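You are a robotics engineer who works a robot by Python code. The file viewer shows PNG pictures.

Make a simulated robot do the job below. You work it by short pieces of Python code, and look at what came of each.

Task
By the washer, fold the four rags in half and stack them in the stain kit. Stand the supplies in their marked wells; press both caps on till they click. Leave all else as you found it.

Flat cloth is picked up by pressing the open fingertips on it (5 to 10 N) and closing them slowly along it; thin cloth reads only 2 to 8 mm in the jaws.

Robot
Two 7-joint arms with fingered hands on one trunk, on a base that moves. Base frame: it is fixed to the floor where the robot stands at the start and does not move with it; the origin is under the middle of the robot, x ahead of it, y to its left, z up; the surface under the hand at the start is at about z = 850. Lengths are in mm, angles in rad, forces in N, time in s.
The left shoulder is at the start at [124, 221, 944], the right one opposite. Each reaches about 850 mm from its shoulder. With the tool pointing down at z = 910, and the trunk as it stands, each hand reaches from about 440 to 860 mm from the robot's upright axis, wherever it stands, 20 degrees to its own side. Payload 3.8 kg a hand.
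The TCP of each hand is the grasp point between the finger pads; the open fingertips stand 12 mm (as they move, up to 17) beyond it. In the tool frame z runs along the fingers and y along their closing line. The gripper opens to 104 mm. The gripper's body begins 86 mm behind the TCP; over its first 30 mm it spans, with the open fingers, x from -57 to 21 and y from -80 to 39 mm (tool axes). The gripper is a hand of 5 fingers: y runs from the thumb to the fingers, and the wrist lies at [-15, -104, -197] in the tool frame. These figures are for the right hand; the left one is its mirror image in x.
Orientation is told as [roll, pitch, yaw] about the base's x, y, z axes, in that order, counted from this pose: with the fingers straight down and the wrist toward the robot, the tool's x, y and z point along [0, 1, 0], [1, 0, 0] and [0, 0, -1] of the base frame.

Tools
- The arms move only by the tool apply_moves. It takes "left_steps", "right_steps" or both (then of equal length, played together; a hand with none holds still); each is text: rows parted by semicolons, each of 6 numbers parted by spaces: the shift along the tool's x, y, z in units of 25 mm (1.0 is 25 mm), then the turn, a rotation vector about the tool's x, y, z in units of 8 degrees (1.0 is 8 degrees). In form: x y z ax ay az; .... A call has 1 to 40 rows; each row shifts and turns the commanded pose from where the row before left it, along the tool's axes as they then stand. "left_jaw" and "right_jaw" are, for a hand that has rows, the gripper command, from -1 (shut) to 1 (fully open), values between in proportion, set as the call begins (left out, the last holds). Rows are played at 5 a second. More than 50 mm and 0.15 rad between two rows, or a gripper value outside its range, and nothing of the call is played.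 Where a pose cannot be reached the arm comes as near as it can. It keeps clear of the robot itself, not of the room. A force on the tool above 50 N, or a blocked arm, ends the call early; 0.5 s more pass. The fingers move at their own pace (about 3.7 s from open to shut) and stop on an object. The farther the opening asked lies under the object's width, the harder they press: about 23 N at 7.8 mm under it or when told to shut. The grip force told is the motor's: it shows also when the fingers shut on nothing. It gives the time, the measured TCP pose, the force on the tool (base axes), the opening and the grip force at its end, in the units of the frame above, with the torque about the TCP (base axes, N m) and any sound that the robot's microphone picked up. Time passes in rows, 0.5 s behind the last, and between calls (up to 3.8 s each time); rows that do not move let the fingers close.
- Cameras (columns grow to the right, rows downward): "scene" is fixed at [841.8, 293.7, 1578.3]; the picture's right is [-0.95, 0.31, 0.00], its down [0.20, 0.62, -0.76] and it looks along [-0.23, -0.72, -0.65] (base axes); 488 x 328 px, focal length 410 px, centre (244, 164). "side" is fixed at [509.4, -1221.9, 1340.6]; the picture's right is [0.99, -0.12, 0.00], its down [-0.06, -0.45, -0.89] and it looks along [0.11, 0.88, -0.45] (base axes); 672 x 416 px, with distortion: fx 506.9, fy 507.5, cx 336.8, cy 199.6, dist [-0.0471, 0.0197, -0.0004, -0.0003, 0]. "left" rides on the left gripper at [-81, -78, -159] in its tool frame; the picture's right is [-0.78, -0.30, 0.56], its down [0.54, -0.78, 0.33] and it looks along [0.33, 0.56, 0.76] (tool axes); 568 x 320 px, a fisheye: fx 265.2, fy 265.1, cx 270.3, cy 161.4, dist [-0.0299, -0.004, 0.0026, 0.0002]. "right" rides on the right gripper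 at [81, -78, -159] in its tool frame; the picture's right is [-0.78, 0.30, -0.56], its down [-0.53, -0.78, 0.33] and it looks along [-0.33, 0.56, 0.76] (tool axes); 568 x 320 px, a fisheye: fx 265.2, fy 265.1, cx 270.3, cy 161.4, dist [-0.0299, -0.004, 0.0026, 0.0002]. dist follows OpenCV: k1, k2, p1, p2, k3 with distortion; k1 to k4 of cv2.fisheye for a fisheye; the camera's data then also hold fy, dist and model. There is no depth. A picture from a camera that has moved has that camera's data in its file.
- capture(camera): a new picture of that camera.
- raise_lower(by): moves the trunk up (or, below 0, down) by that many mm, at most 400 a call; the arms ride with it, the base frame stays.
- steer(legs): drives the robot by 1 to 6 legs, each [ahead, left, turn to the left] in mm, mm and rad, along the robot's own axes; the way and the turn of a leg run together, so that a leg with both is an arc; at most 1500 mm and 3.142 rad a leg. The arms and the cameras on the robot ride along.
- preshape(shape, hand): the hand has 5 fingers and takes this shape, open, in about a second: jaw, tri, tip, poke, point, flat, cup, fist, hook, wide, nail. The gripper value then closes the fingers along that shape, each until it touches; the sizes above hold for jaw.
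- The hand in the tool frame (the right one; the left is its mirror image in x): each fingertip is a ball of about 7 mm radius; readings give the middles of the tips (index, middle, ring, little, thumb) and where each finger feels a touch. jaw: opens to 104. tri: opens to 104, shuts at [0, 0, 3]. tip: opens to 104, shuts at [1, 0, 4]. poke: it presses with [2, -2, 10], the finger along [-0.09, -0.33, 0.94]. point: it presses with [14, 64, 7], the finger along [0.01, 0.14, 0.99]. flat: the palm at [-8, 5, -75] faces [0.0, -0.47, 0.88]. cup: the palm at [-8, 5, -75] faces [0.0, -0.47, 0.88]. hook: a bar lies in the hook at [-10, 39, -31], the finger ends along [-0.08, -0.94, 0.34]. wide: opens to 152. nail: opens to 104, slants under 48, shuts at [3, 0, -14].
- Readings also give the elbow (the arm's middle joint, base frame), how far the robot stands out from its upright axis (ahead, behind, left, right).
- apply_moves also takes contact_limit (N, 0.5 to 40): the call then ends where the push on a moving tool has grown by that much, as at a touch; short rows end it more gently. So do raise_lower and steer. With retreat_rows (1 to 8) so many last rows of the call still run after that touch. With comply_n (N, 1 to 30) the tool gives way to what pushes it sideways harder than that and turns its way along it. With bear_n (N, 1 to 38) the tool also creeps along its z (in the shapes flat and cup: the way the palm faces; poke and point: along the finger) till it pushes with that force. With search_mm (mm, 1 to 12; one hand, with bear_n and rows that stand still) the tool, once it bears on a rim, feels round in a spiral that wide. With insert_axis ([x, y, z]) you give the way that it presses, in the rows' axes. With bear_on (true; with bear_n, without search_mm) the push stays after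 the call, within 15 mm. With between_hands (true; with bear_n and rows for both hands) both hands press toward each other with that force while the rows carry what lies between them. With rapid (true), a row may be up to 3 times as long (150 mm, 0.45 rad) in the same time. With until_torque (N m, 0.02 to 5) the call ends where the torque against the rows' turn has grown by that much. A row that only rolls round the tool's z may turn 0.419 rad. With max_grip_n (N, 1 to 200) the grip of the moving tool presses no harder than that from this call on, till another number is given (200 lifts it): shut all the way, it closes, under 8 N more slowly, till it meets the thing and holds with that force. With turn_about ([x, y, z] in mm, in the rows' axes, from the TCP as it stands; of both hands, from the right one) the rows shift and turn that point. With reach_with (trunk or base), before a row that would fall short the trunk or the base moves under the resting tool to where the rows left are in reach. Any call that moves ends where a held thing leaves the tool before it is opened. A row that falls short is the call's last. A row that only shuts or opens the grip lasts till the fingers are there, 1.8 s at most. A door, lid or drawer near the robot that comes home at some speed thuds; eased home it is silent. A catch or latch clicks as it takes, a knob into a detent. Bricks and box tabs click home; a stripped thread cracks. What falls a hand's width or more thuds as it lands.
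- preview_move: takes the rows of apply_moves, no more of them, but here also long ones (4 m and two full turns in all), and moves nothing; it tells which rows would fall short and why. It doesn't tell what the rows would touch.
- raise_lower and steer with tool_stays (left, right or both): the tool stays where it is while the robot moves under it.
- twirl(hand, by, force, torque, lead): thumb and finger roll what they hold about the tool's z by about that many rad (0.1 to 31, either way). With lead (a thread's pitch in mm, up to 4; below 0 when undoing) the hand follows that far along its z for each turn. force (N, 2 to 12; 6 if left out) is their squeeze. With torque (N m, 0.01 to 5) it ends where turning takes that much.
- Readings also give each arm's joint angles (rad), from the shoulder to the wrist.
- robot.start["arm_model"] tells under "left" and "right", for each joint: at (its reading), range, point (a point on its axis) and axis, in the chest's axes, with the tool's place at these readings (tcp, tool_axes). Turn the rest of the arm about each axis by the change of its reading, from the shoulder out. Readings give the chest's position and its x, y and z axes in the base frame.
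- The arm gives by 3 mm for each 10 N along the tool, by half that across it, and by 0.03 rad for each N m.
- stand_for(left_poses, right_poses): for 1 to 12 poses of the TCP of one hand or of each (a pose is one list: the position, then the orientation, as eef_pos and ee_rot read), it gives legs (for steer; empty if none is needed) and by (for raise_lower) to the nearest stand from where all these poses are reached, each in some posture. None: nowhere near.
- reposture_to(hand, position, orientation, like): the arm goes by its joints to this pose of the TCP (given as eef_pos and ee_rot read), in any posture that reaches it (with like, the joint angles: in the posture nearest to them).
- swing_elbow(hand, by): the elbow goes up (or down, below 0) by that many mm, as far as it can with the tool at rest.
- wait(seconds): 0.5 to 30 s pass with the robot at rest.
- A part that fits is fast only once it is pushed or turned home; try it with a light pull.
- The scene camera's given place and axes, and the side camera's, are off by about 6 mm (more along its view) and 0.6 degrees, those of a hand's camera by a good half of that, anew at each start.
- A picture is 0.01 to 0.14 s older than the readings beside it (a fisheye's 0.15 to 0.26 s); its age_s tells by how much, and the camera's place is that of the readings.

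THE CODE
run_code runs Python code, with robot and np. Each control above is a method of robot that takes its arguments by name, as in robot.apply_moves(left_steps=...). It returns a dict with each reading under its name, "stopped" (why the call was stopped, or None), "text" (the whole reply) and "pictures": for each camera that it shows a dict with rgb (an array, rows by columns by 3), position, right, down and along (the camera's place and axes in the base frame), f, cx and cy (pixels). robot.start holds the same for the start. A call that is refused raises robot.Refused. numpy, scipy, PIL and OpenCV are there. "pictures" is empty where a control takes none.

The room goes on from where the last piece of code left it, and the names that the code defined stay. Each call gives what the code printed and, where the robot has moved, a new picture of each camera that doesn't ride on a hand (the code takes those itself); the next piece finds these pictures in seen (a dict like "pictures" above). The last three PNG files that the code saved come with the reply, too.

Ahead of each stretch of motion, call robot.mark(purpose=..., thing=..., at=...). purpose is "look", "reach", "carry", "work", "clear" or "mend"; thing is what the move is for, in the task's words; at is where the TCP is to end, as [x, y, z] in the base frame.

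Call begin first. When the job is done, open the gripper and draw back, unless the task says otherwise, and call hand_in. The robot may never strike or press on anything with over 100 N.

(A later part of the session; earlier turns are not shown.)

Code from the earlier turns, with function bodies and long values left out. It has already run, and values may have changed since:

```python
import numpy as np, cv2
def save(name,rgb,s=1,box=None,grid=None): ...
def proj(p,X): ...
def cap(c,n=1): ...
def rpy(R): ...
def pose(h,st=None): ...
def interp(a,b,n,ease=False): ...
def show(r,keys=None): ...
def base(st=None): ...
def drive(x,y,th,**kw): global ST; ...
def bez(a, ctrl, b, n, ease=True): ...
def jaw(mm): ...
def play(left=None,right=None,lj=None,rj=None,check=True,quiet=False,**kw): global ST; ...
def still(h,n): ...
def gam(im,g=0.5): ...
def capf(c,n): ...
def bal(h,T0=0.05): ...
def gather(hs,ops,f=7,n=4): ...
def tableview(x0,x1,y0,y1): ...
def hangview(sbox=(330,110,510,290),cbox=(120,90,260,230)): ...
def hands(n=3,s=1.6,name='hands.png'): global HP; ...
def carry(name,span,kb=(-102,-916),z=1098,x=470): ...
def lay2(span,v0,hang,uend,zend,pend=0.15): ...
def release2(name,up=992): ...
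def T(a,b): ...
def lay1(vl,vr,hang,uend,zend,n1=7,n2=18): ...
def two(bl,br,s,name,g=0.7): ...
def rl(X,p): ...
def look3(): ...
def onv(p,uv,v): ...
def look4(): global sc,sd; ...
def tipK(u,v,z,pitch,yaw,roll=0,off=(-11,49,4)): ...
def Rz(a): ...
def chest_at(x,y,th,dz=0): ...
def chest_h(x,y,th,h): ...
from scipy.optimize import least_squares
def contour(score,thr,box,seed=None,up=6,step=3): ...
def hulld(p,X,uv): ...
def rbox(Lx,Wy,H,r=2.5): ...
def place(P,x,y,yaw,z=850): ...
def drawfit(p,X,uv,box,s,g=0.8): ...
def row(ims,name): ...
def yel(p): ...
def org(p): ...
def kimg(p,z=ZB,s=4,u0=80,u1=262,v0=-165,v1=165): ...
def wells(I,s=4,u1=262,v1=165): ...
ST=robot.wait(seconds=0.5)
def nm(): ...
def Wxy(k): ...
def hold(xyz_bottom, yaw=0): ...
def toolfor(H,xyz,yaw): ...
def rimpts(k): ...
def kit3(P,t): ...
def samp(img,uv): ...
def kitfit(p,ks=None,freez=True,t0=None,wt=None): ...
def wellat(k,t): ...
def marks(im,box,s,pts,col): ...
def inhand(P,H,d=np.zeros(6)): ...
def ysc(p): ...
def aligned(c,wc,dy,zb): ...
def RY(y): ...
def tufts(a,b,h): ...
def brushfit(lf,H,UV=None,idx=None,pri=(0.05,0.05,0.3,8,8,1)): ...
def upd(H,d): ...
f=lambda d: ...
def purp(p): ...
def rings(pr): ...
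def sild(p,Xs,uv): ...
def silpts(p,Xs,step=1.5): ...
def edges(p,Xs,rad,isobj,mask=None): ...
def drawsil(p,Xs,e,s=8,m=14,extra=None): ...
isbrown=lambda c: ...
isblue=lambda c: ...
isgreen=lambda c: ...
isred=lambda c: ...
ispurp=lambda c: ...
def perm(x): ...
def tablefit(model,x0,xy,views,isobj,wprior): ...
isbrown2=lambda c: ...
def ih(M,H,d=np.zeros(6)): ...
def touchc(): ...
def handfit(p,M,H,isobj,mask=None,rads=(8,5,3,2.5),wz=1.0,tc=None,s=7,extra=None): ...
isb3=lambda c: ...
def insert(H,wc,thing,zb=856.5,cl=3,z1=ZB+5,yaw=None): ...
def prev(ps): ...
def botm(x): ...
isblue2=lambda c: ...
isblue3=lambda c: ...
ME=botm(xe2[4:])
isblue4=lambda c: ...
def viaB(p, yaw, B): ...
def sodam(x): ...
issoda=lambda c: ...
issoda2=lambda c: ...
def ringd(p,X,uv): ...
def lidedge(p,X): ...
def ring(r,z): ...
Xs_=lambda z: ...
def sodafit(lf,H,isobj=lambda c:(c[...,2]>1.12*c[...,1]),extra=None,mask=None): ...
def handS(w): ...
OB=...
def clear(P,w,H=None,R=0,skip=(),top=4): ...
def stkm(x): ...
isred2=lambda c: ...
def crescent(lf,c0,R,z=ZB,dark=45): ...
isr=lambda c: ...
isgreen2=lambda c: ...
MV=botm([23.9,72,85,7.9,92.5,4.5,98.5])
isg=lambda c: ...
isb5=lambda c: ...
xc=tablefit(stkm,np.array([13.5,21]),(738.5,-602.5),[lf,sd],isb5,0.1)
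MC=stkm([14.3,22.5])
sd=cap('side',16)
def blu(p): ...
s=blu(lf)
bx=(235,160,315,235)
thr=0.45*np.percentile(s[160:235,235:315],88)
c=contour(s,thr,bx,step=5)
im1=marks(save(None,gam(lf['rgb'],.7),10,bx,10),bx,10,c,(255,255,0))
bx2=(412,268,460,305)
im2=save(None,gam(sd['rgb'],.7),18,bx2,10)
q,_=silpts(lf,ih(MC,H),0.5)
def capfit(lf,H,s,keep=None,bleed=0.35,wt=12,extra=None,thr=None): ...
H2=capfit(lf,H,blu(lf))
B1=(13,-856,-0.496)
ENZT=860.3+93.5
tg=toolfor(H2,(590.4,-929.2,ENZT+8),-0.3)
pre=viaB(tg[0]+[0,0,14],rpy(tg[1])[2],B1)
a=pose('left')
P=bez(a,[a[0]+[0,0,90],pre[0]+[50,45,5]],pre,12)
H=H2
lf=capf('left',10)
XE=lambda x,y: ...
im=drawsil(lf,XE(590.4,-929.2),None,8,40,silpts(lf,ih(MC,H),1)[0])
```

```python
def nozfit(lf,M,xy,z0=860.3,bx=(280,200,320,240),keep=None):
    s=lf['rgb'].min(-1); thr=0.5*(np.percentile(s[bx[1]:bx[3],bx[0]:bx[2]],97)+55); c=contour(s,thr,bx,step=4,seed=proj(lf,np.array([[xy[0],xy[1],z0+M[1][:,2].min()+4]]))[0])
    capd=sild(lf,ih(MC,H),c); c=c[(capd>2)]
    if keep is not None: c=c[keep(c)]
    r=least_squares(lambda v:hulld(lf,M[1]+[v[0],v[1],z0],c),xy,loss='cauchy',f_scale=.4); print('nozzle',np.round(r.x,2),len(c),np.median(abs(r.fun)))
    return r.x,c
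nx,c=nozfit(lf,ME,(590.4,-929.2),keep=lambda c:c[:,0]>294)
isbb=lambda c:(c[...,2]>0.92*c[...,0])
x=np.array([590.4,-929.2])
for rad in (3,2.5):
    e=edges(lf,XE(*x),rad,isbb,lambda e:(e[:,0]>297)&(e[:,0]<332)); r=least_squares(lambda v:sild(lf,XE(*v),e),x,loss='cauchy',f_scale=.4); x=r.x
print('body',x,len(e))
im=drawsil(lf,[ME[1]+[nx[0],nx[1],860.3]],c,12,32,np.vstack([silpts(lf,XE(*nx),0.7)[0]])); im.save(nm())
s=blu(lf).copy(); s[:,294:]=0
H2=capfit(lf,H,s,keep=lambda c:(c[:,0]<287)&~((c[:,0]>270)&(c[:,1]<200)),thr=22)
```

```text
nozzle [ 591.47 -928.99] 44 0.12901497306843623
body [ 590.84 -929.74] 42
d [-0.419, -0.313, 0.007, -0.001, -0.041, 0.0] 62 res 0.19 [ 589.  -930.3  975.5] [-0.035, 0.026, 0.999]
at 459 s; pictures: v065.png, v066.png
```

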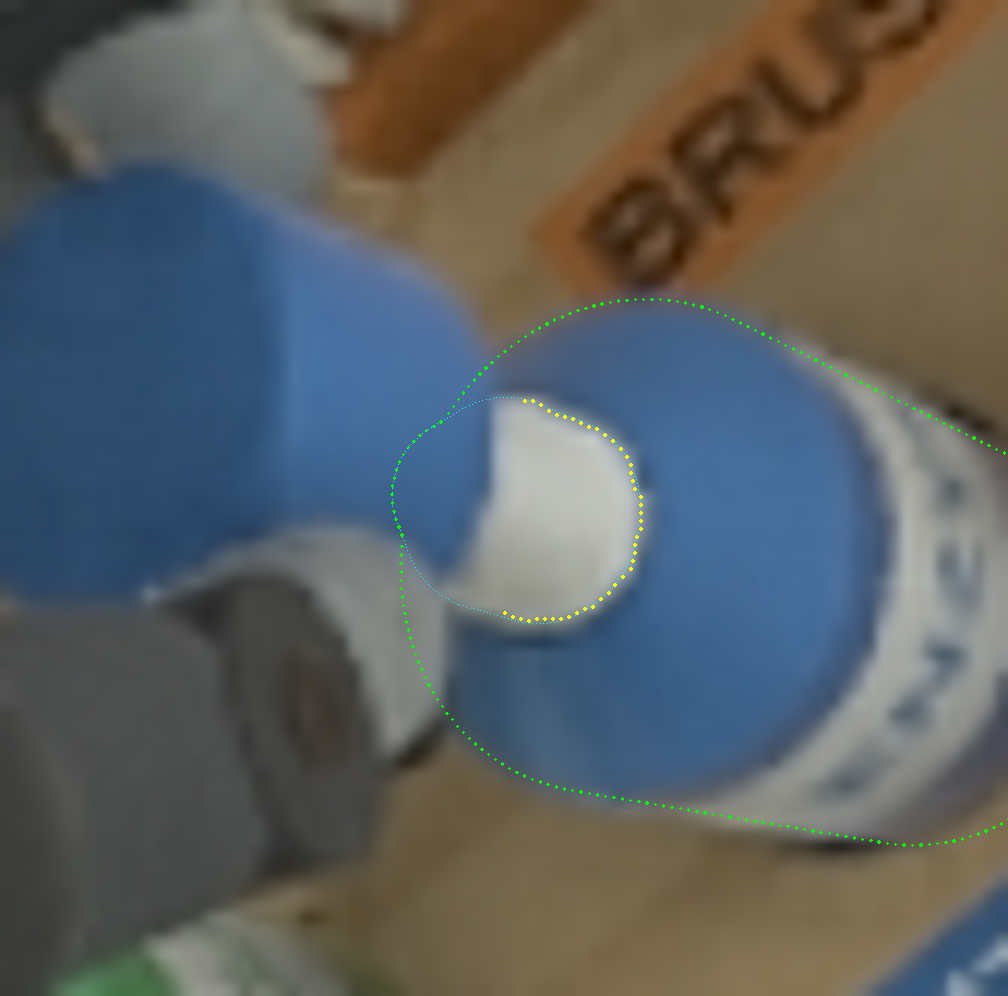

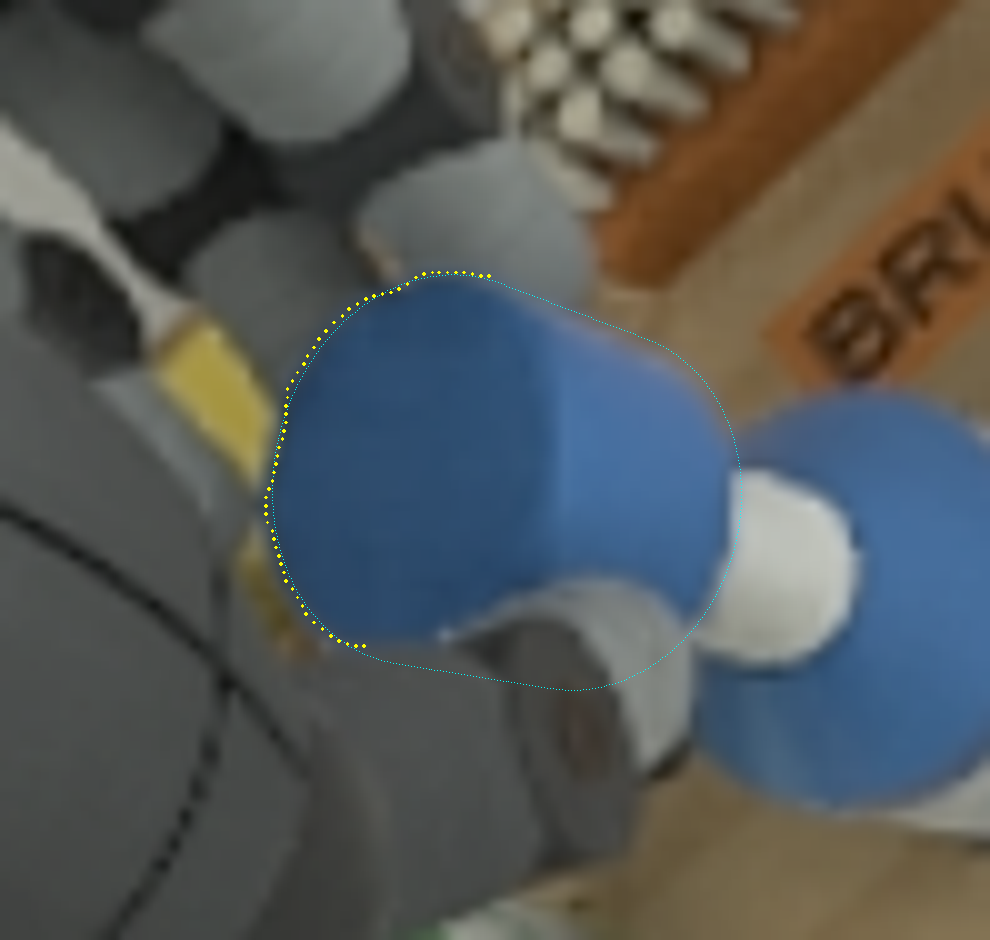

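```python
H=upd(H,np.array([0.1,-0.6,0,0.012,-0.005,0]))
nz=np.array([591.1,-929.4])
_,c,Ro=inhand(np.zeros((1,3)),H); y=np.arctan2(Ro[1,0],Ro[0,0])
g1=toolfor(H,(*nz,ENZT+5),y); g2=toolfor(H,(*nz,930),y); print(c,g1[0],rpy(g1[1]))
robot.mark(purpose='carry',thing='blue cap',at=[float(v) for v in g2[0]+[0,0,6]])
play(left=interp(pose('left'),g1,3)+[g1]+interp(g1,g2,10),contact_limit=4)
print('bottom',np.round(inhand(np.zeros((1,3)),H)[1],1)); print(ST['text'])
lf=capf('left',10); drawsil(lf,ih(MC,H),None,8,45,silpts(lf,XE(*nz),1.5)[0]).save(nm())
```

```text
[ 588.86 -929.7   975.46] [ 588.42 -930.85  974.95] [ 0.   0.  -0.3]
t 462.1 stopped: stopped in row 13 (left hand): the force on the tool changed by as much as was asked; the commanded pose now lies on the row's line, as far along as the tool got
left [588.3, -930.2, 957.0] [0.003, 0.003, -0.295] F [-0.2, -0.1, 1.8] T [0.04, -0.04, 0.01] w 19.8 g 22.1 q [1.63, 1.016, -1.368, 2.0, 0.976, -1.443, 1.171] el [430.0, -566.1, 1114.1]
{'left_touch': [[-4.1, 12.8, 2.2], [10.7, 14.4, 3.6], None, None, [1.5, -12.1, 1.9]], "left joints allow a turn about the tool's z of": [3.491, -2.269], 'trunk travel left (down, up)': [-206.0, 250.0], 'robot x, y, heading': [5.4, -859.7, -0.49], 'stands out': [600.0, 380.0, 520.0, 570.0], 'chest position': [24.7, -864.8, 1132.8], 'stopped in row 13 (left hand)': "the force on the tool changed by as much as was asked; the commanded pose now lies on the row's line, as far along as the tool got"}
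bottom [ 590.9 -928.8  940.8]
time_s: 462.1
left_eef_pos: [588.3, -930.2, 957.0]
left_ee_rot: [0.003, 0.003, -0.295]
left_force: [-0.2, -0.1, 1.8]
left_torque: [0.04, -0.04, 0.01]
left_gripper_width: 19.8
left_grip_force: 22.1
left_shape: jaw
left_fingertips: [[-5.6, 15.8, 2.8], [10.9, 18.3, 3.8], [27.6, 12.1, -0.6], [41.4, 14.2, -11.2], [0.0, -17.2, 2.3]]
left_touch: [[-4.1, 12.8, 2.2], [10.7, 14.4, 3.6], -, -, [1.5, -12.1, 1.9]]
left_joint angles: [1.63, 1.016, -1.368, 2.0, 0.976, -1.443, 1.171]
left_elbow: [430.0, -566.1, 1114.1]
right_eef_pos: [304.2, -1391.5, 1016.1]
right_ee_rot: [0.006, -0.094, 0.408]
right_force: [0.5, -0.1, 1.0]
right_torque: [-0.03, 0.14, 0.04]
right_gripper_width: 84.9
right_grip_force: 0.1
right_shape: jaw
right_fingertips: [[5.8, 49.6, 4.2], [-10.5, 48.6, 3.9], [-27.5, 50.0, 0.1], [-43.0, 50.2, -14.3], [0.3, -49.8, 2.9]]
right_joint angles: [1.337, 1.377, -0.904, 1.703, 1.95, -1.239, -0.611]
right_elbow: [-106.0, -1365.0, 1112.9]
left joints allow a turn about the tool's z of: [3.491, -2.269]
trunk travel left (down, up): [-206.0, 250.0]
robot x, y, heading: [5.4, -859.7, -0.49]
stands out: [600.0, 380.0, 520.0, 570.0]
chest position: [24.7, -864.8, 1132.8]
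chest axes: [[0.8715, -0.4623, -0.1637], [0.4687, 0.8834, 0.0002], [0.1446, -0.0769, 0.9865]]
stopped in row 13 (left hand): the force on the tool changed by as much as was asked; the commanded pose now lies on the row's line, as far along as the tool got
at 462 s; pictures: scene, side, v067.png
```

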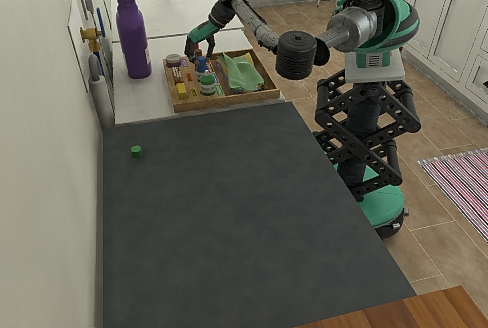

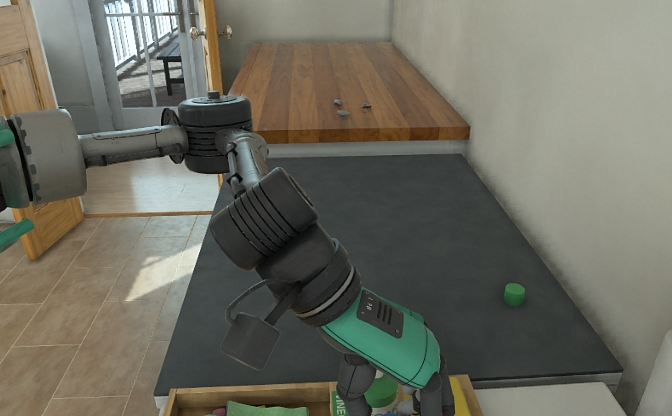

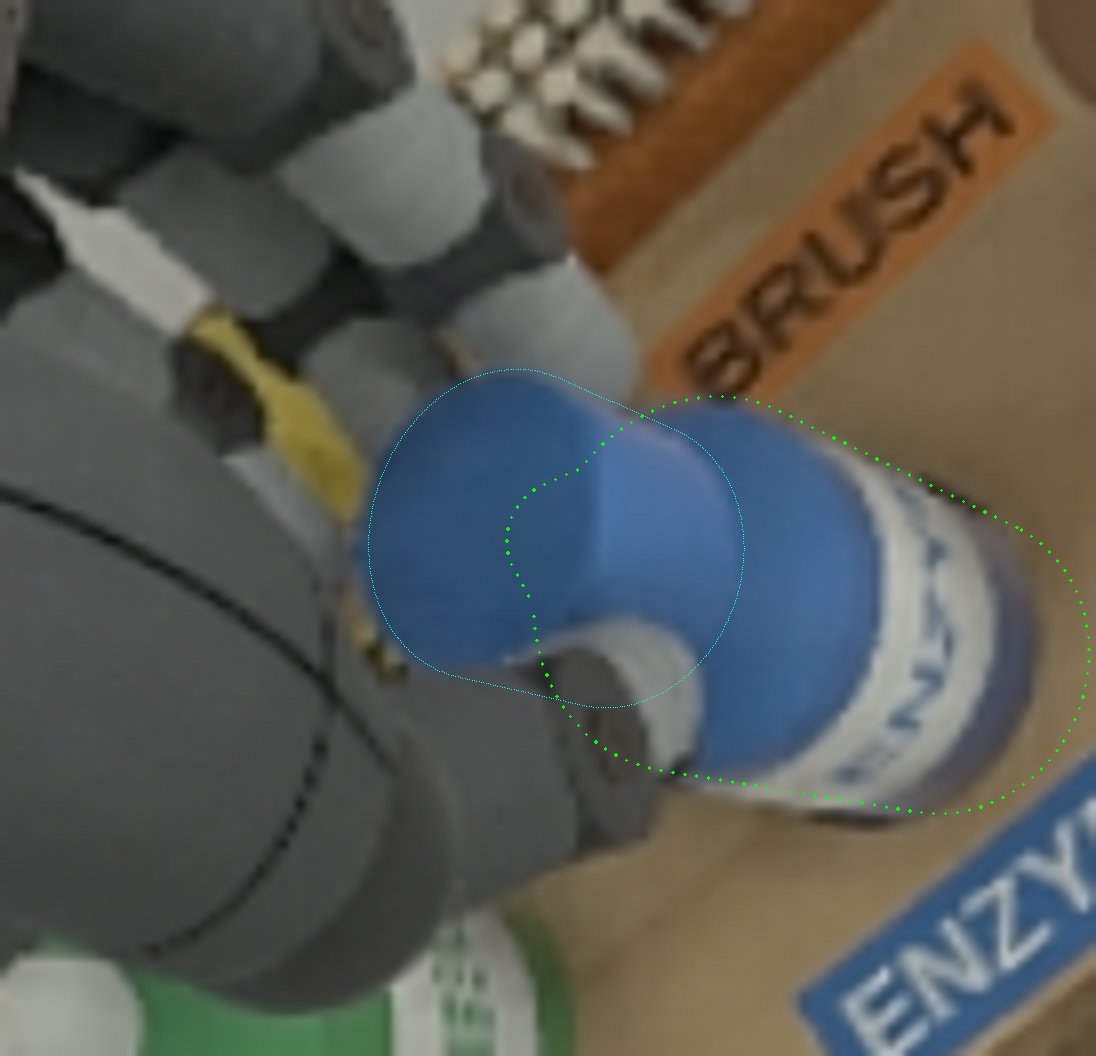

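```python
a=pose('left')
robot.mark(purpose='work',thing='blue cap',at=[float(v) for v in a[0]-[0,0,3]])
play(left=still('left',8),bear_n=15,quiet=True)
print('\n'.join(l for l in ST['text'].split('\n') if not l.startswith('right')))
print('bottom',np.round(inhand(np.zeros((1,3)),H)[1],1))
lf=capf('left',10); drawsil(lf,ih(MC,H),None,8,45,silpts(lf,XE(*nz),1.5)[0]).save(nm())
```

```text
time_s: 464.0
left_eef_pos: [588.6, -931.4, 954.0]
left_ee_rot: [0.0, -0.009, -0.297]
left_force: [-0.8, 0.4, 16.2]
left_mean force: [-0.36, 0.09, 11.82]
left_torque: [0.05, -0.06, 0.0]
left_gripper_width: 20.4
left_grip_force: 22.1
left_shape: jaw
left_fingertips: [[-5.6, 15.8, 3.1], [11.2, 17.4, 2.7], [27.6, 12.1, -0.6], [41.4, 14.2, -11.2], [0.0, -17.2, 2.3]]
left_touch: [[-3.4, 12.1, 3.1], [10.9, 12.9, 2.6], -, -, [1.2, -12.3, 2.2]]
left_joint angles: [1.618, 1.018, -1.368, 2.002, 0.956, -1.429, 1.176]
left_elbow: [429.8, -565.0, 1111.8]
left joints allow a turn about the tool's z of: [3.665, -2.269]
trunk travel left (down, up): [-206.0, 250.0]
robot x, y, heading: [5.4, -859.7, -0.49]
stands out: [600.0, 380.0, 520.0, 570.0]
chest position: [23.4, -864.9, 1132.9]
chest axes: [[0.8717, -0.4624, -0.1623], [0.4687, 0.8834, 0.0006], [0.1431, -0.0766, 0.9867]]
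heard: snap
bottom [ 591.4 -930.1  937.9]
at 464 s; pictures: scene, side, v068.png
```

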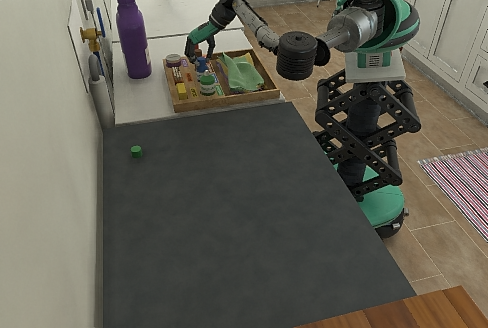

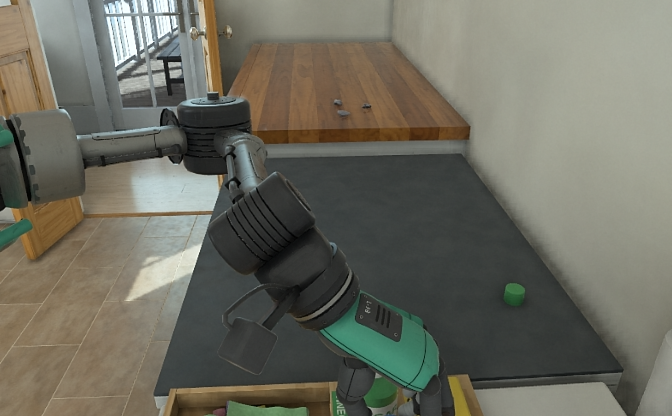

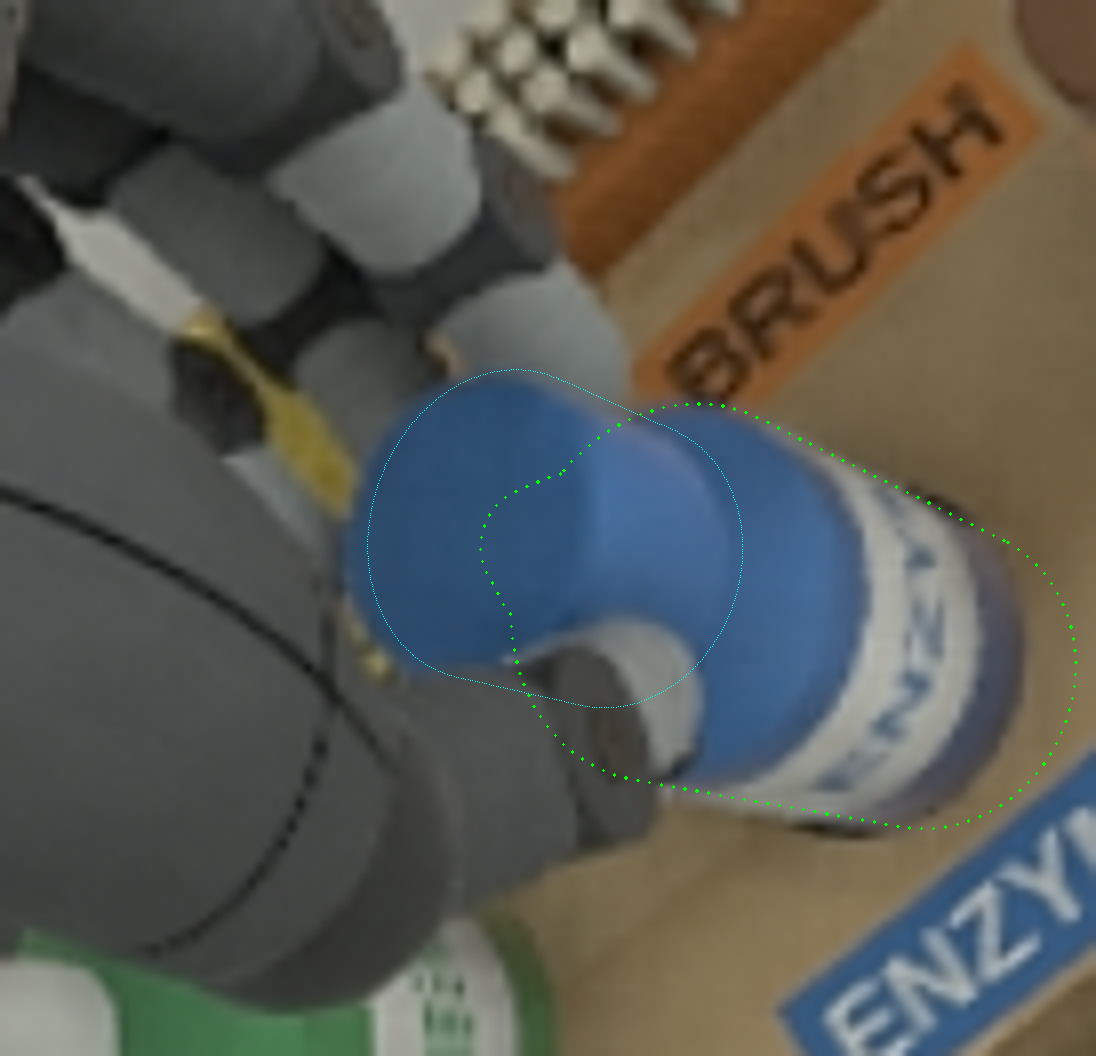

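```python
a=pose('left'); lf0=lf
g=(a[0]+[0,0,8],a[1])
robot.mark(purpose='work',thing='blue cap',at=[float(v) for v in g[0]])
play(left=interp(a,g,3)+[g]*2,quiet=True)
print('\n'.join(l for l in ST['text'].split('\n') if l.startswith(('left_eef','left_force','left_mean','heard','stopped','left_grip'))))
lf=capf('left',10)
bxx=(235,160,360,260)
row([save(None,gam(lf0['rgb'],.8),6,bxx,10),save(None,gam(lf['rgb'],.8),6,bxx,10)],nm())
```

```text
left_eef_pos: [588.4, -930.8, 955.2]
left_force: [0.2, -0.6, 3.0]
left_mean force: [0.18, -0.49, 3.16]
left_gripper_width: 19.5
left_grip_force: 21.9
at 465 s; pictures: scene, side, v069.png
```

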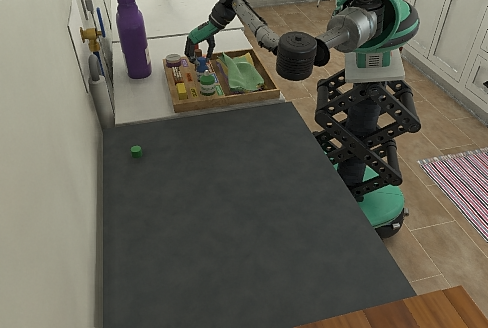

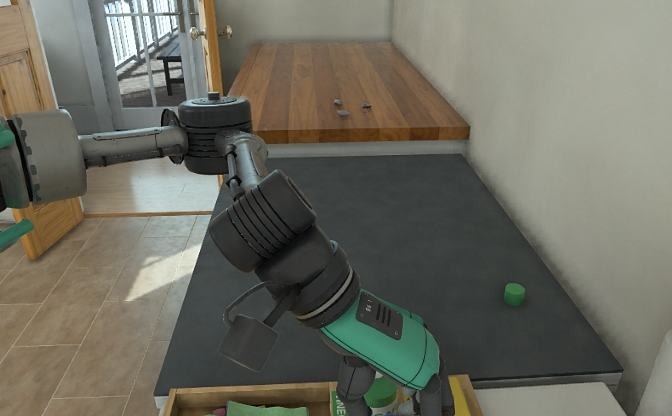

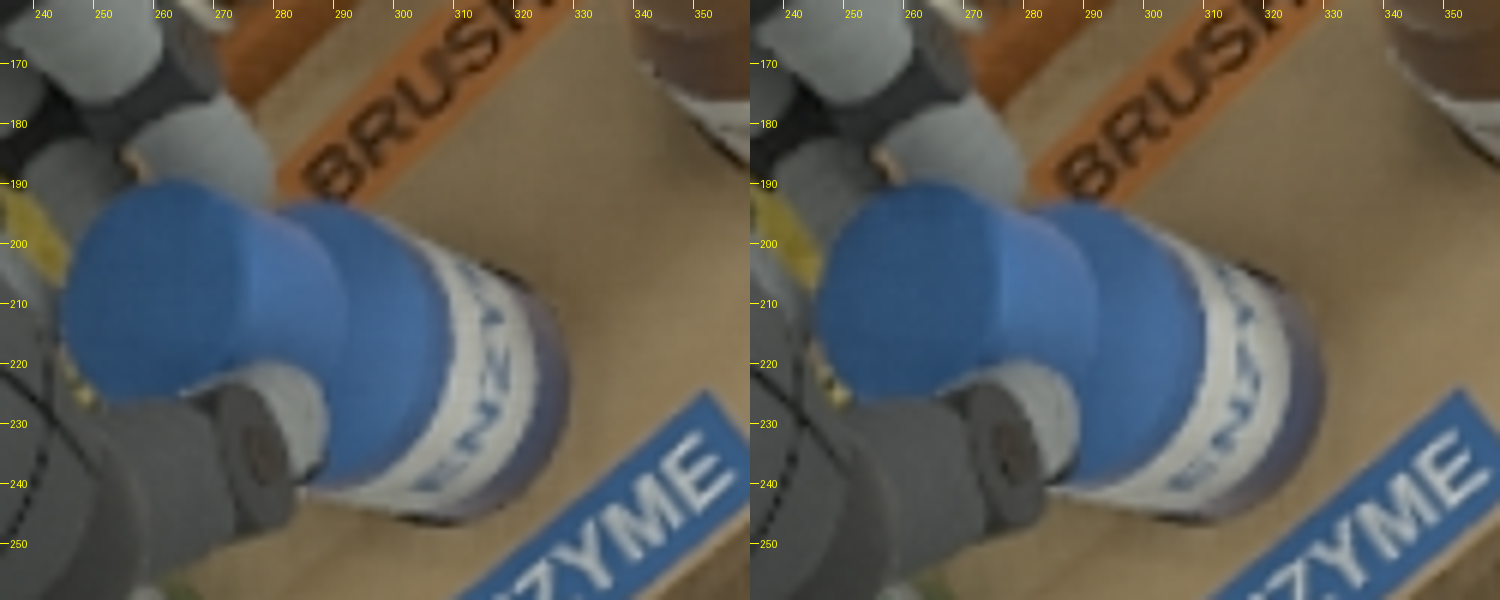

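```python
a=pose('left'); lf0=lf
g=(a[0]+[0,0,7],a[1])
robot.mark(purpose='work',thing='blue cap',at=[float(v) for v in g[0]])
play(left=interp(a,g,2)+[g]*2,quiet=True)
print('\n'.join(l for l in ST['text'].split('\n') if l.startswith(('left_eef','left_force','left_mean','heard','stopped','left_grip'))))
lf=capf('left',10)
row([save(None,gam(lf0['rgb'],.8),6,bxx,10),save(None,gam(lf['rgb'],.8),6,bxx,10)],nm())
```

```text
left_eef_pos: [589.0, -930.7, 960.5]
left_force: [0.0, 0.1, -0.5]
left_mean force: [-0.02, 0.06, -0.54]
left_gripper_width: 19.5
left_grip_force: 15.3
at 466 s; pictures: scene, side, v070.png
```

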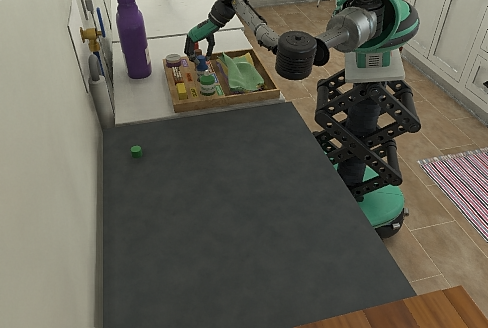

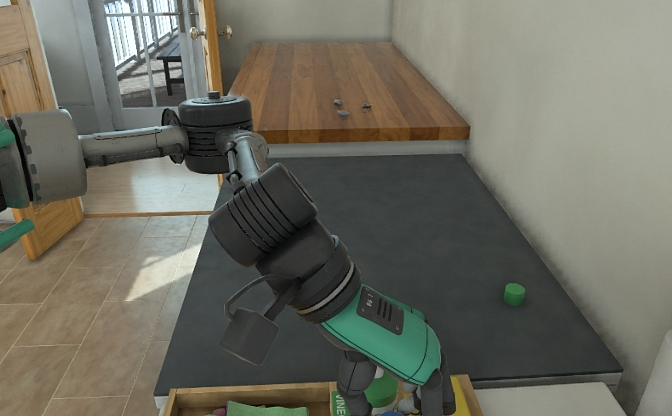

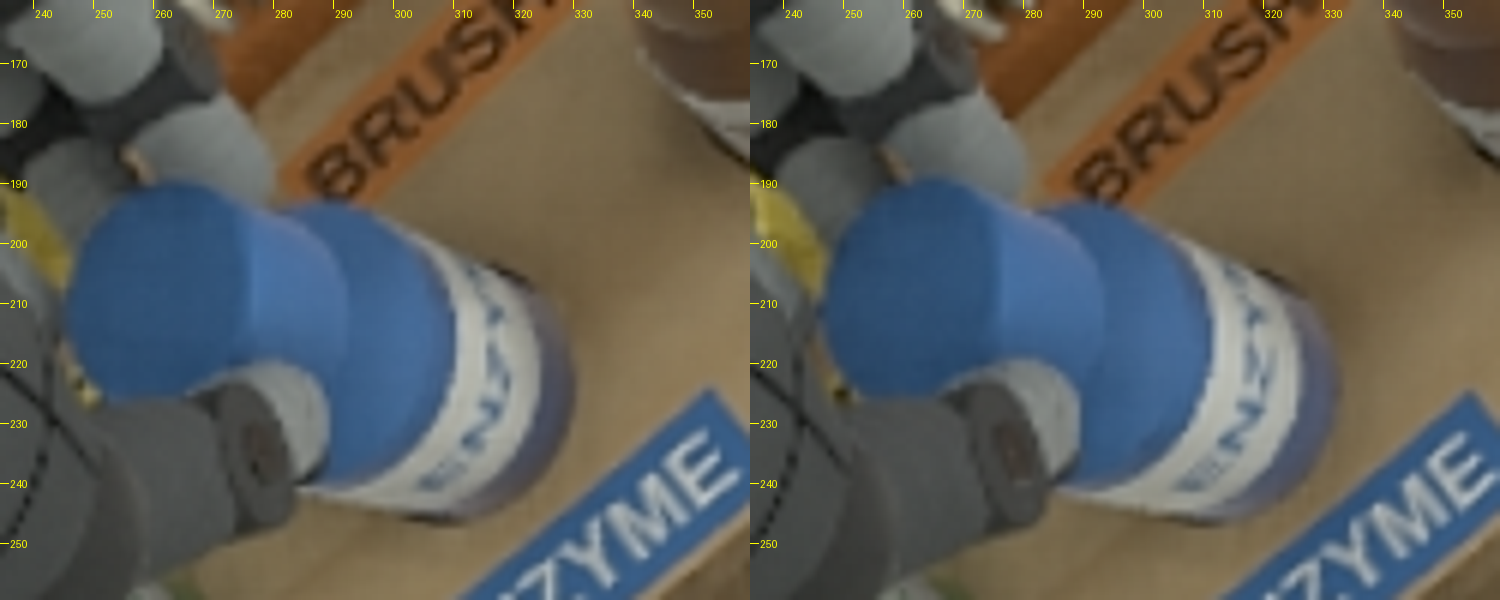

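```python
a=pose('left')
robot.mark(purpose='carry',thing='enzyme',at=[float(v) for v in a[0]-[0,0,5]])
play(left=interp(a,(a[0]-[0,0,6.5],a[1]),3),contact_limit=2)
OB['ENZn']=(*Wxy('ENZ'),14.5,962)
a=pose('left'); up=(a[0]+[0,0,28],a[1]); Rg=RY(0.05)
hg=(np.array([854.,-640.,900.])-2.5*Rg[:,0]-2.8*Rg[:,1],Rg)
P2=bez(up,[up[0]+[25,20,25],hg[0]+[-45,-50,80]],hg,18)+[hg]*4
clear([up]+P2,44,skip=('ENZ','ENZn'))
prev([up]+P2[:-4]+[(hg[0]-[0,0,35],Rg)])
```

```text
t 467.4 stopped: stopped in row 3 (left hand): the force on the tool changed by as much as was asked; the commanded pose now lies on the row's line, as far along as the tool got
left [588.4, -931.1, 956.3] [0.002, 0.0, -0.297] F [-0.3, -0.1, 1.1] T [0.03, 0.0, 0.0] w 19.5 g 17.5 q [1.616, 1.016, -1.356, 2.002, 0.967, -1.442, 1.171] el [430.0, -565.9, 1112.1]
{'left_touch': [[-4.6, 12.7, 3.2], [10.2, 13.6, 3.9], None, None, [0.9, -12.3, 2.1]], "left joints allow a turn about the tool's z of": [3.491, -2.269], 'trunk travel left (down, up)': [-206.0, 250.0], 'robot x, y, heading': [5.4, -859.7, -0.49], 'stands out': [600.0, 380.0, 520.0, 570.0], 'chest position': [24.8, -865.0, 1132.7], 'stopped in row 3 (left hand)': "the force on the tool changed by as much as was asked; the commanded pose now lies on the row's line, as far along as the tool got"}
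[('VINn', (28.0, 16, [643.0, -875.0, 992.0])), ('VIN', (36.3, 16, [654.0, -863.0, 992.0])), ('PERc', (52.3, 0, [588.0, -931.0, 984.0])), ('PER', (61.4, 0, [588.0, -931.0, 984.0]))]
every row is in reach
left fingertips at the last pose, as now bent (base frame): [[869.0, -647.0, 861.0], [869.0, -630.0, 861.0], [862.0, -613.0, 865.0], [864.0, -599.0, 877.0], [835.0, -642.0, 862.0]]
at 467 s; pictures: scene, side
```

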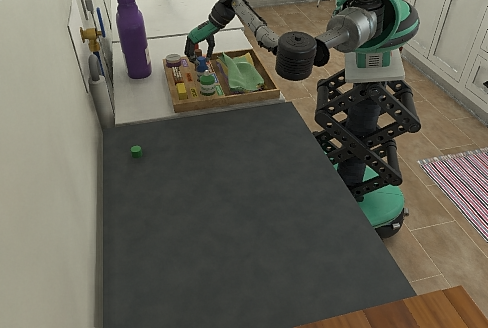

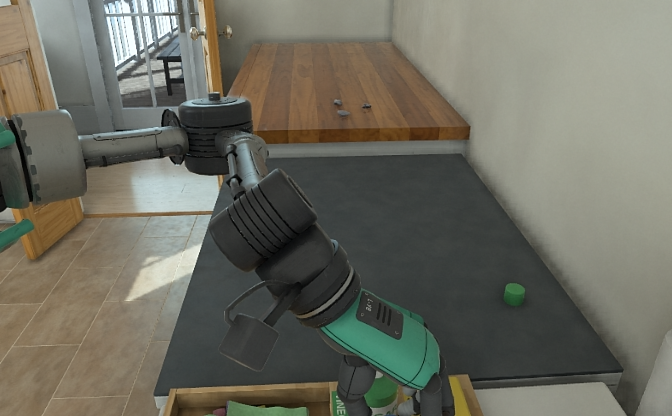

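```python
robot.mark(purpose='clear',thing='blue cap',at=[float(v) for v in up[0]])
play(left=still('left',4)+interp(a,up,2),lj=jaw(46),quiet=True)
robot.mark(purpose='reach',thing='green cap',at=[float(v) for v in hg[0]])
play(left=P2)
lf=capf('left',10); sd=cap('side',10)
save(nm(),gam(lf['rgb'],0.8),2)
isg5=lambda c:(c[...,1]>1.25*c[...,0])
xg=tablefit(stkm,np.array([14.3,22.5]),(854,-640),[lf,sd],isg5,0.3)
```

```text
t 474.6 stopped: None
left [851.0, -642.3, 900.7] [0.005, 0.001, 0.047] F [-0.2, 0.0, 0.3] T [0.01, -0.02, 0.01] w 45.0 g 0.1 q [1.527, 1.038, -1.29, 0.885, 1.162, -0.988, 0.442] el [425.0, -557.9, 1099.2]
{'left_mean force': [-0.08, -0.07, 0.28], 'right_mean force': [0.54, -0.13, 0.73], "left joints allow a turn about the tool's z of": [0.524, -0.873], 'trunk travel left (down, up)': [-206.0, 250.0], 'robot x, y, heading': [5.4, -859.7, -0.49], 'stands out': [700.0, 380.0, 660.0, 570.0], 'chest position': [25.0, -864.9, 1132.8]}
[855.4, -639.7, 1.0, 3.6, 14.4, 22.7] [76, 48] 0.01000713149871757
at 475 s; pictures: scene, side, v071.png, v072.png
```

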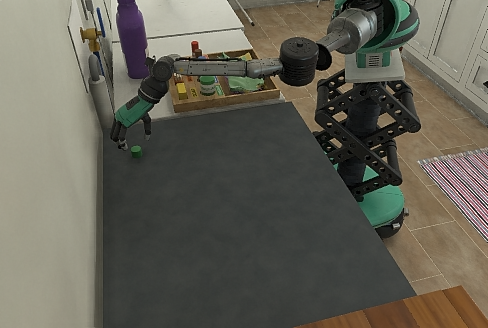

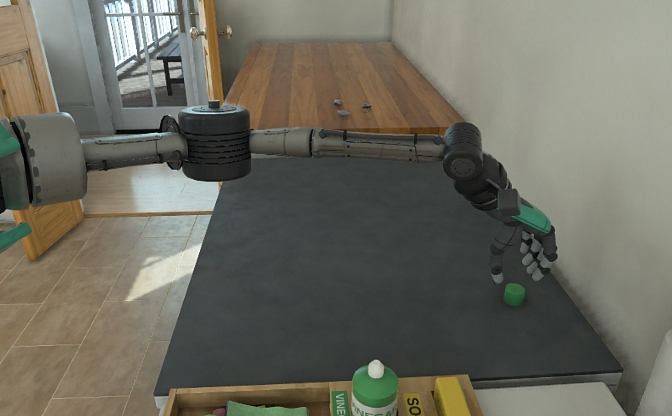

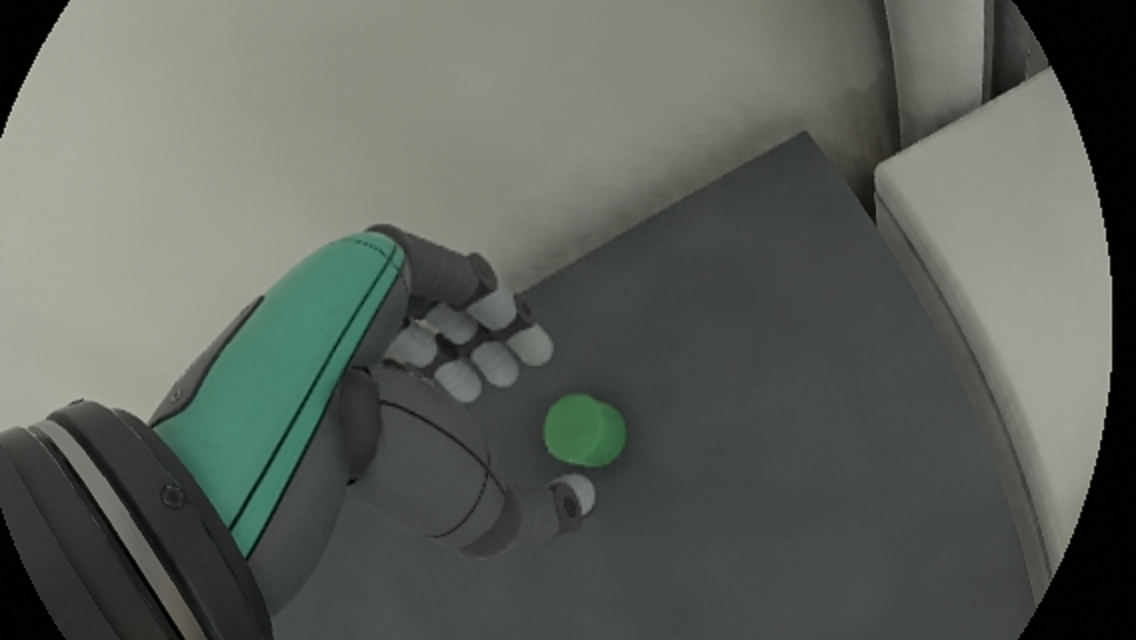

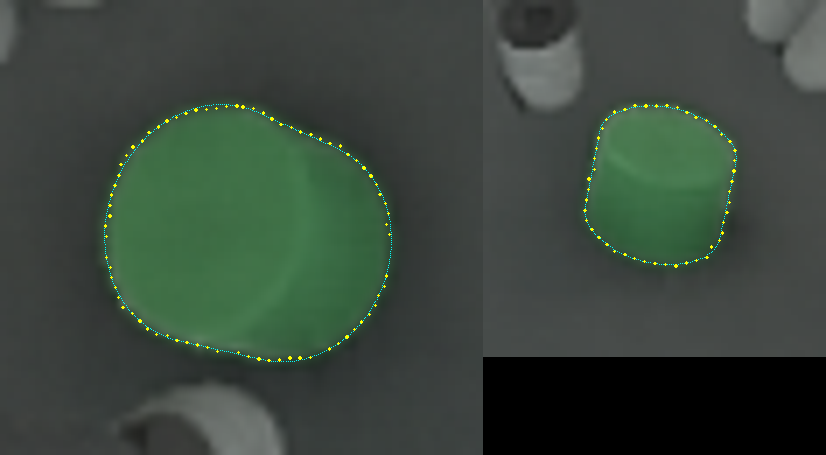

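```python
gg=(np.array([xg[0],xg[1],867.])-2.5*Rg[:,0]-2.8*Rg[:,1],Rg)
robot.mark(purpose='reach',thing='green cap',at=[float(v) for v in gg[0]])
play(left=interp(pose('left'),gg,4,ease=True),lj=jaw(39),contact_limit=4)
if ST['stopped'] is None:
    play(left=[gg]*8,lj=jaw(8),max_grip_n=22)
    print(ST['left_touch'],touchc())
lf=capf('left',12)
def grn(p): r=p['rgb'].astype(float); return r[...,1]-r[...,0]
H=hold((xg[0],xg[1],850),0)
H2=capfit(lf,H,grn(lf))
```

```text
t 476.4 stopped: None
left [852.5, -642.1, 866.9] [-0.002, 0.0, 0.052] F [-0.3, 0.0, 0.4] T [0.02, -0.01, 0.02] w 39.9 g 0.0 q [1.463, 1.018, -1.286, 0.846, 1.166, -0.916, 0.45] el [426.1, -563.0, 1087.0]
{"left joints allow a turn about the tool's z of": [0.524, -0.873], 'trunk travel left (down, up)': [-206.0, 250.0], 'robot x, y, heading': [5.4, -859.7, -0.49], 'stands out': [700.0, 380.0, 660.0, 570.0], 'chest position': [25.0, -864.9, 1132.8]}
t 478.1 stopped: None
left [852.5, -642.0, 867.0] [-0.002, 0.0, 0.052] F [-0.3, -0.1, 0.5] T [0.02, 0.01, 0.02] w 20.4 g 15.5 q [1.463, 1.018, -1.286, 0.846, 1.166, -0.916, 0.45] el [426.1, -563.0, 1087.0]
{'left_mean force': [-0.28, -0.08, 0.54], 'left_touch': [[-3.8, 13.6, 2.8], [9.8, 13.0, 2.8], None, None, [1.2, -12.2, 1.2]], 'right_mean force': [0.55, -0.15, 0.71], "left joints allow a turn about the tool's z of": [0.524, -0.873], 'trunk travel left (down, up)': [-206.0, 250.0], 'robot x, y, heading': [5.4, -859.7, -0.49], 'stands out': [690.0, 380.0, 660.0, 570.0], 'chest position': [24.9, -864.9, 1132.8]}
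[[-3.8, 13.6, 2.8], [9.8, 13.0, 2.8], None, None, [1.2, -12.2, 1.2]] [ 2.48  1.43 13.69]
d [0.429, -1.912, -1.199, 0.003, 0.022, 0.0] 113 res 0.13 [ 853.4 -639.4  851.2] [0.022, -0.003, 1.0]
at 478 s; pictures: scene, side, v073.png
```

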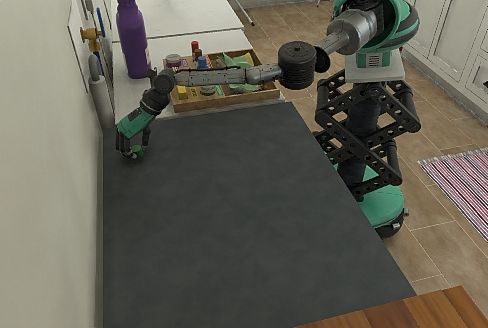

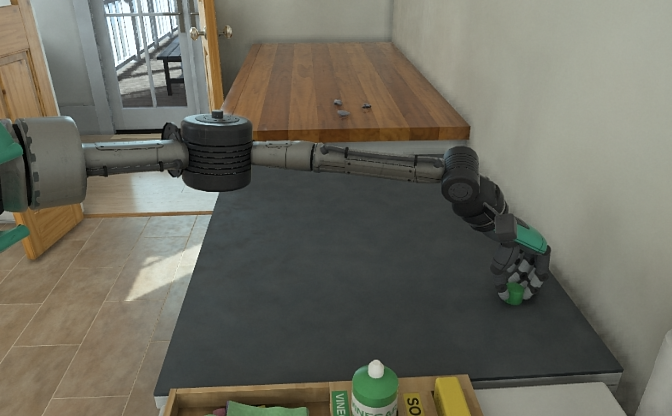

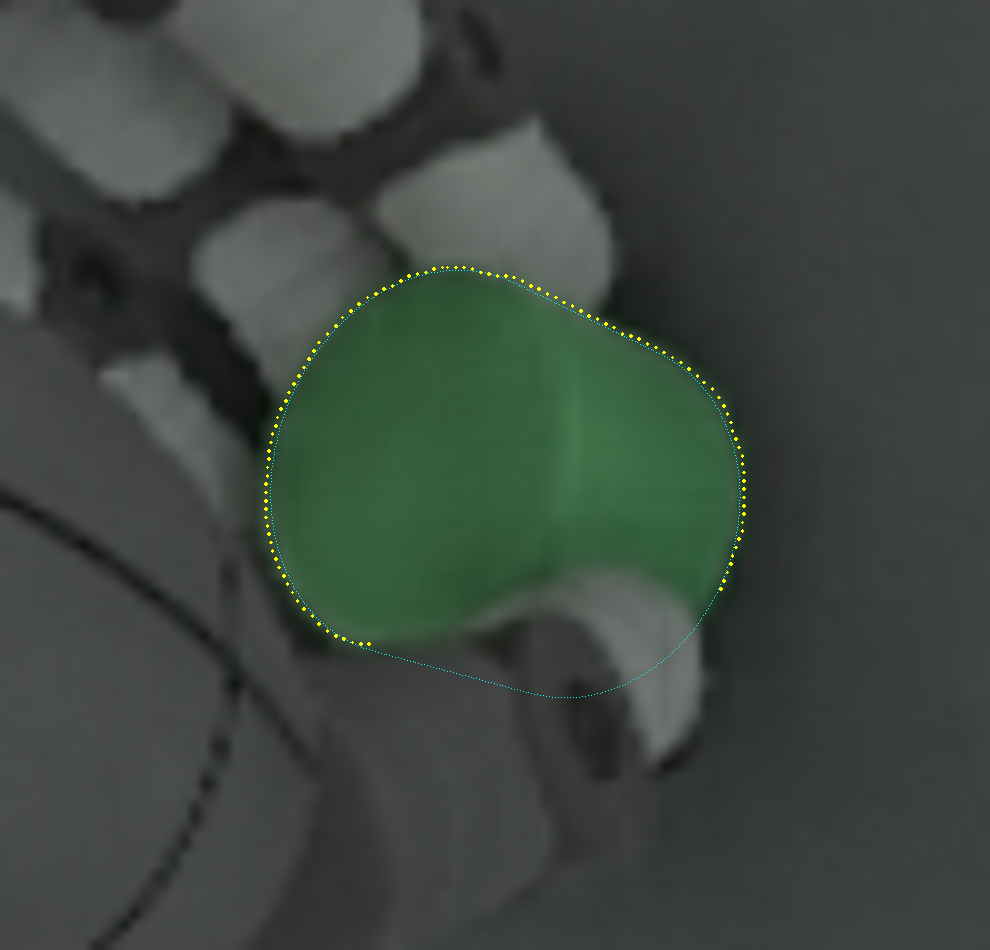

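```python
H=H2; VINT=860.3+98.5
tg=toolfor(H,(595.3,-848.5,VINT+20),-0.3)
a=pose('left'); print(tg[0],rpy(tg[1]))
P=bez(a,[a[0]+[-5,-5,100],tg[0]+[70,60,22]],tg,18)+[tg]*4
clear([a]+P,28,H,14.5)
robot.mark(purpose='carry',thing='green cap',at=[float(v) for v in tg[0]])
play(left=P)
lf=capf('left',12); sd=cap('side',12)
nx,c=nozfit(lf,MV,(595.3,-848.5),keep=lambda c:c[:,0]>294)
XV=lambda x,y:[P_+[x,y,860.3] for P_ in MV]
x=np.array([595.3,-848.5])
for rad in (3,2.5):
    e=edges(lf,XV(*x),rad,lambda c:c[...,1]>0.97*c[...,0],lambda e:(e[:,0]>297)&(e[:,0]<335)); r=least_squares(lambda v:sild(lf,XV(*v),e),x,loss='cauchy',f_scale=.4); x=r.x
print('body',x,len(e))
drawsil(lf,ih(MC,H),np.vstack([c,e]),8,55,np.vstack([silpts(lf,XV(*nx),1)[0]])).save(nm())
save(nm(),gam(sd['rgb'],.8),8,(330,310,430,416),10)
```

```text
[ 593.32 -850.58  994.58] [-0.01 -0.02 -0.25]
[('VINn', (20.7, 22, [593.0, -851.0, 995.0])), ('VIN', (33.8, 22, [593.0, -851.0, 995.0])), ('ENZn', (55.8, 38, [593.0, -851.0, 995.0])), ('ENZ', (61.5, 38, [593.0, -851.0, 995.0]))]
t 482.6 stopped: None
left [593.6, -850.7, 994.4] [-0.005, -0.023, -0.248] F [0.0, 0.1, 0.2] T [0.0, 0.01, 0.0] w 19.8 g 15.4 q [1.627, 1.271, -1.253, 2.122, 1.07, -1.443, 1.075] el [391.0, -502.0, 1123.1]
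{'left_mean force': [-0.18, -0.02, 0.37], 'left_touch': [[-4.7, 12.0, 3.8], [10.6, 12.8, 2.6], None, None, [1.2, -12.5, 1.2]], 'right_mean force': [0.59, -0.11, 0.83], "left joints allow a turn about the tool's z of": [3.665, -2.269], 'trunk travel left (down, up)': [-206.0, 250.0], 'robot x, y, heading': [5.4, -859.7, -0.49], 'stands out': [580.0, 380.0, 560.0, 570.0], 'chest position': [25.4, -865.2, 1132.1]}
nozzle [ 594.26 -847.9 ] 48 0.19666655176249037
body [ 593.74 -848.27] 50
at 483 s; pictures: scene, side, v074.png, v075.png
```

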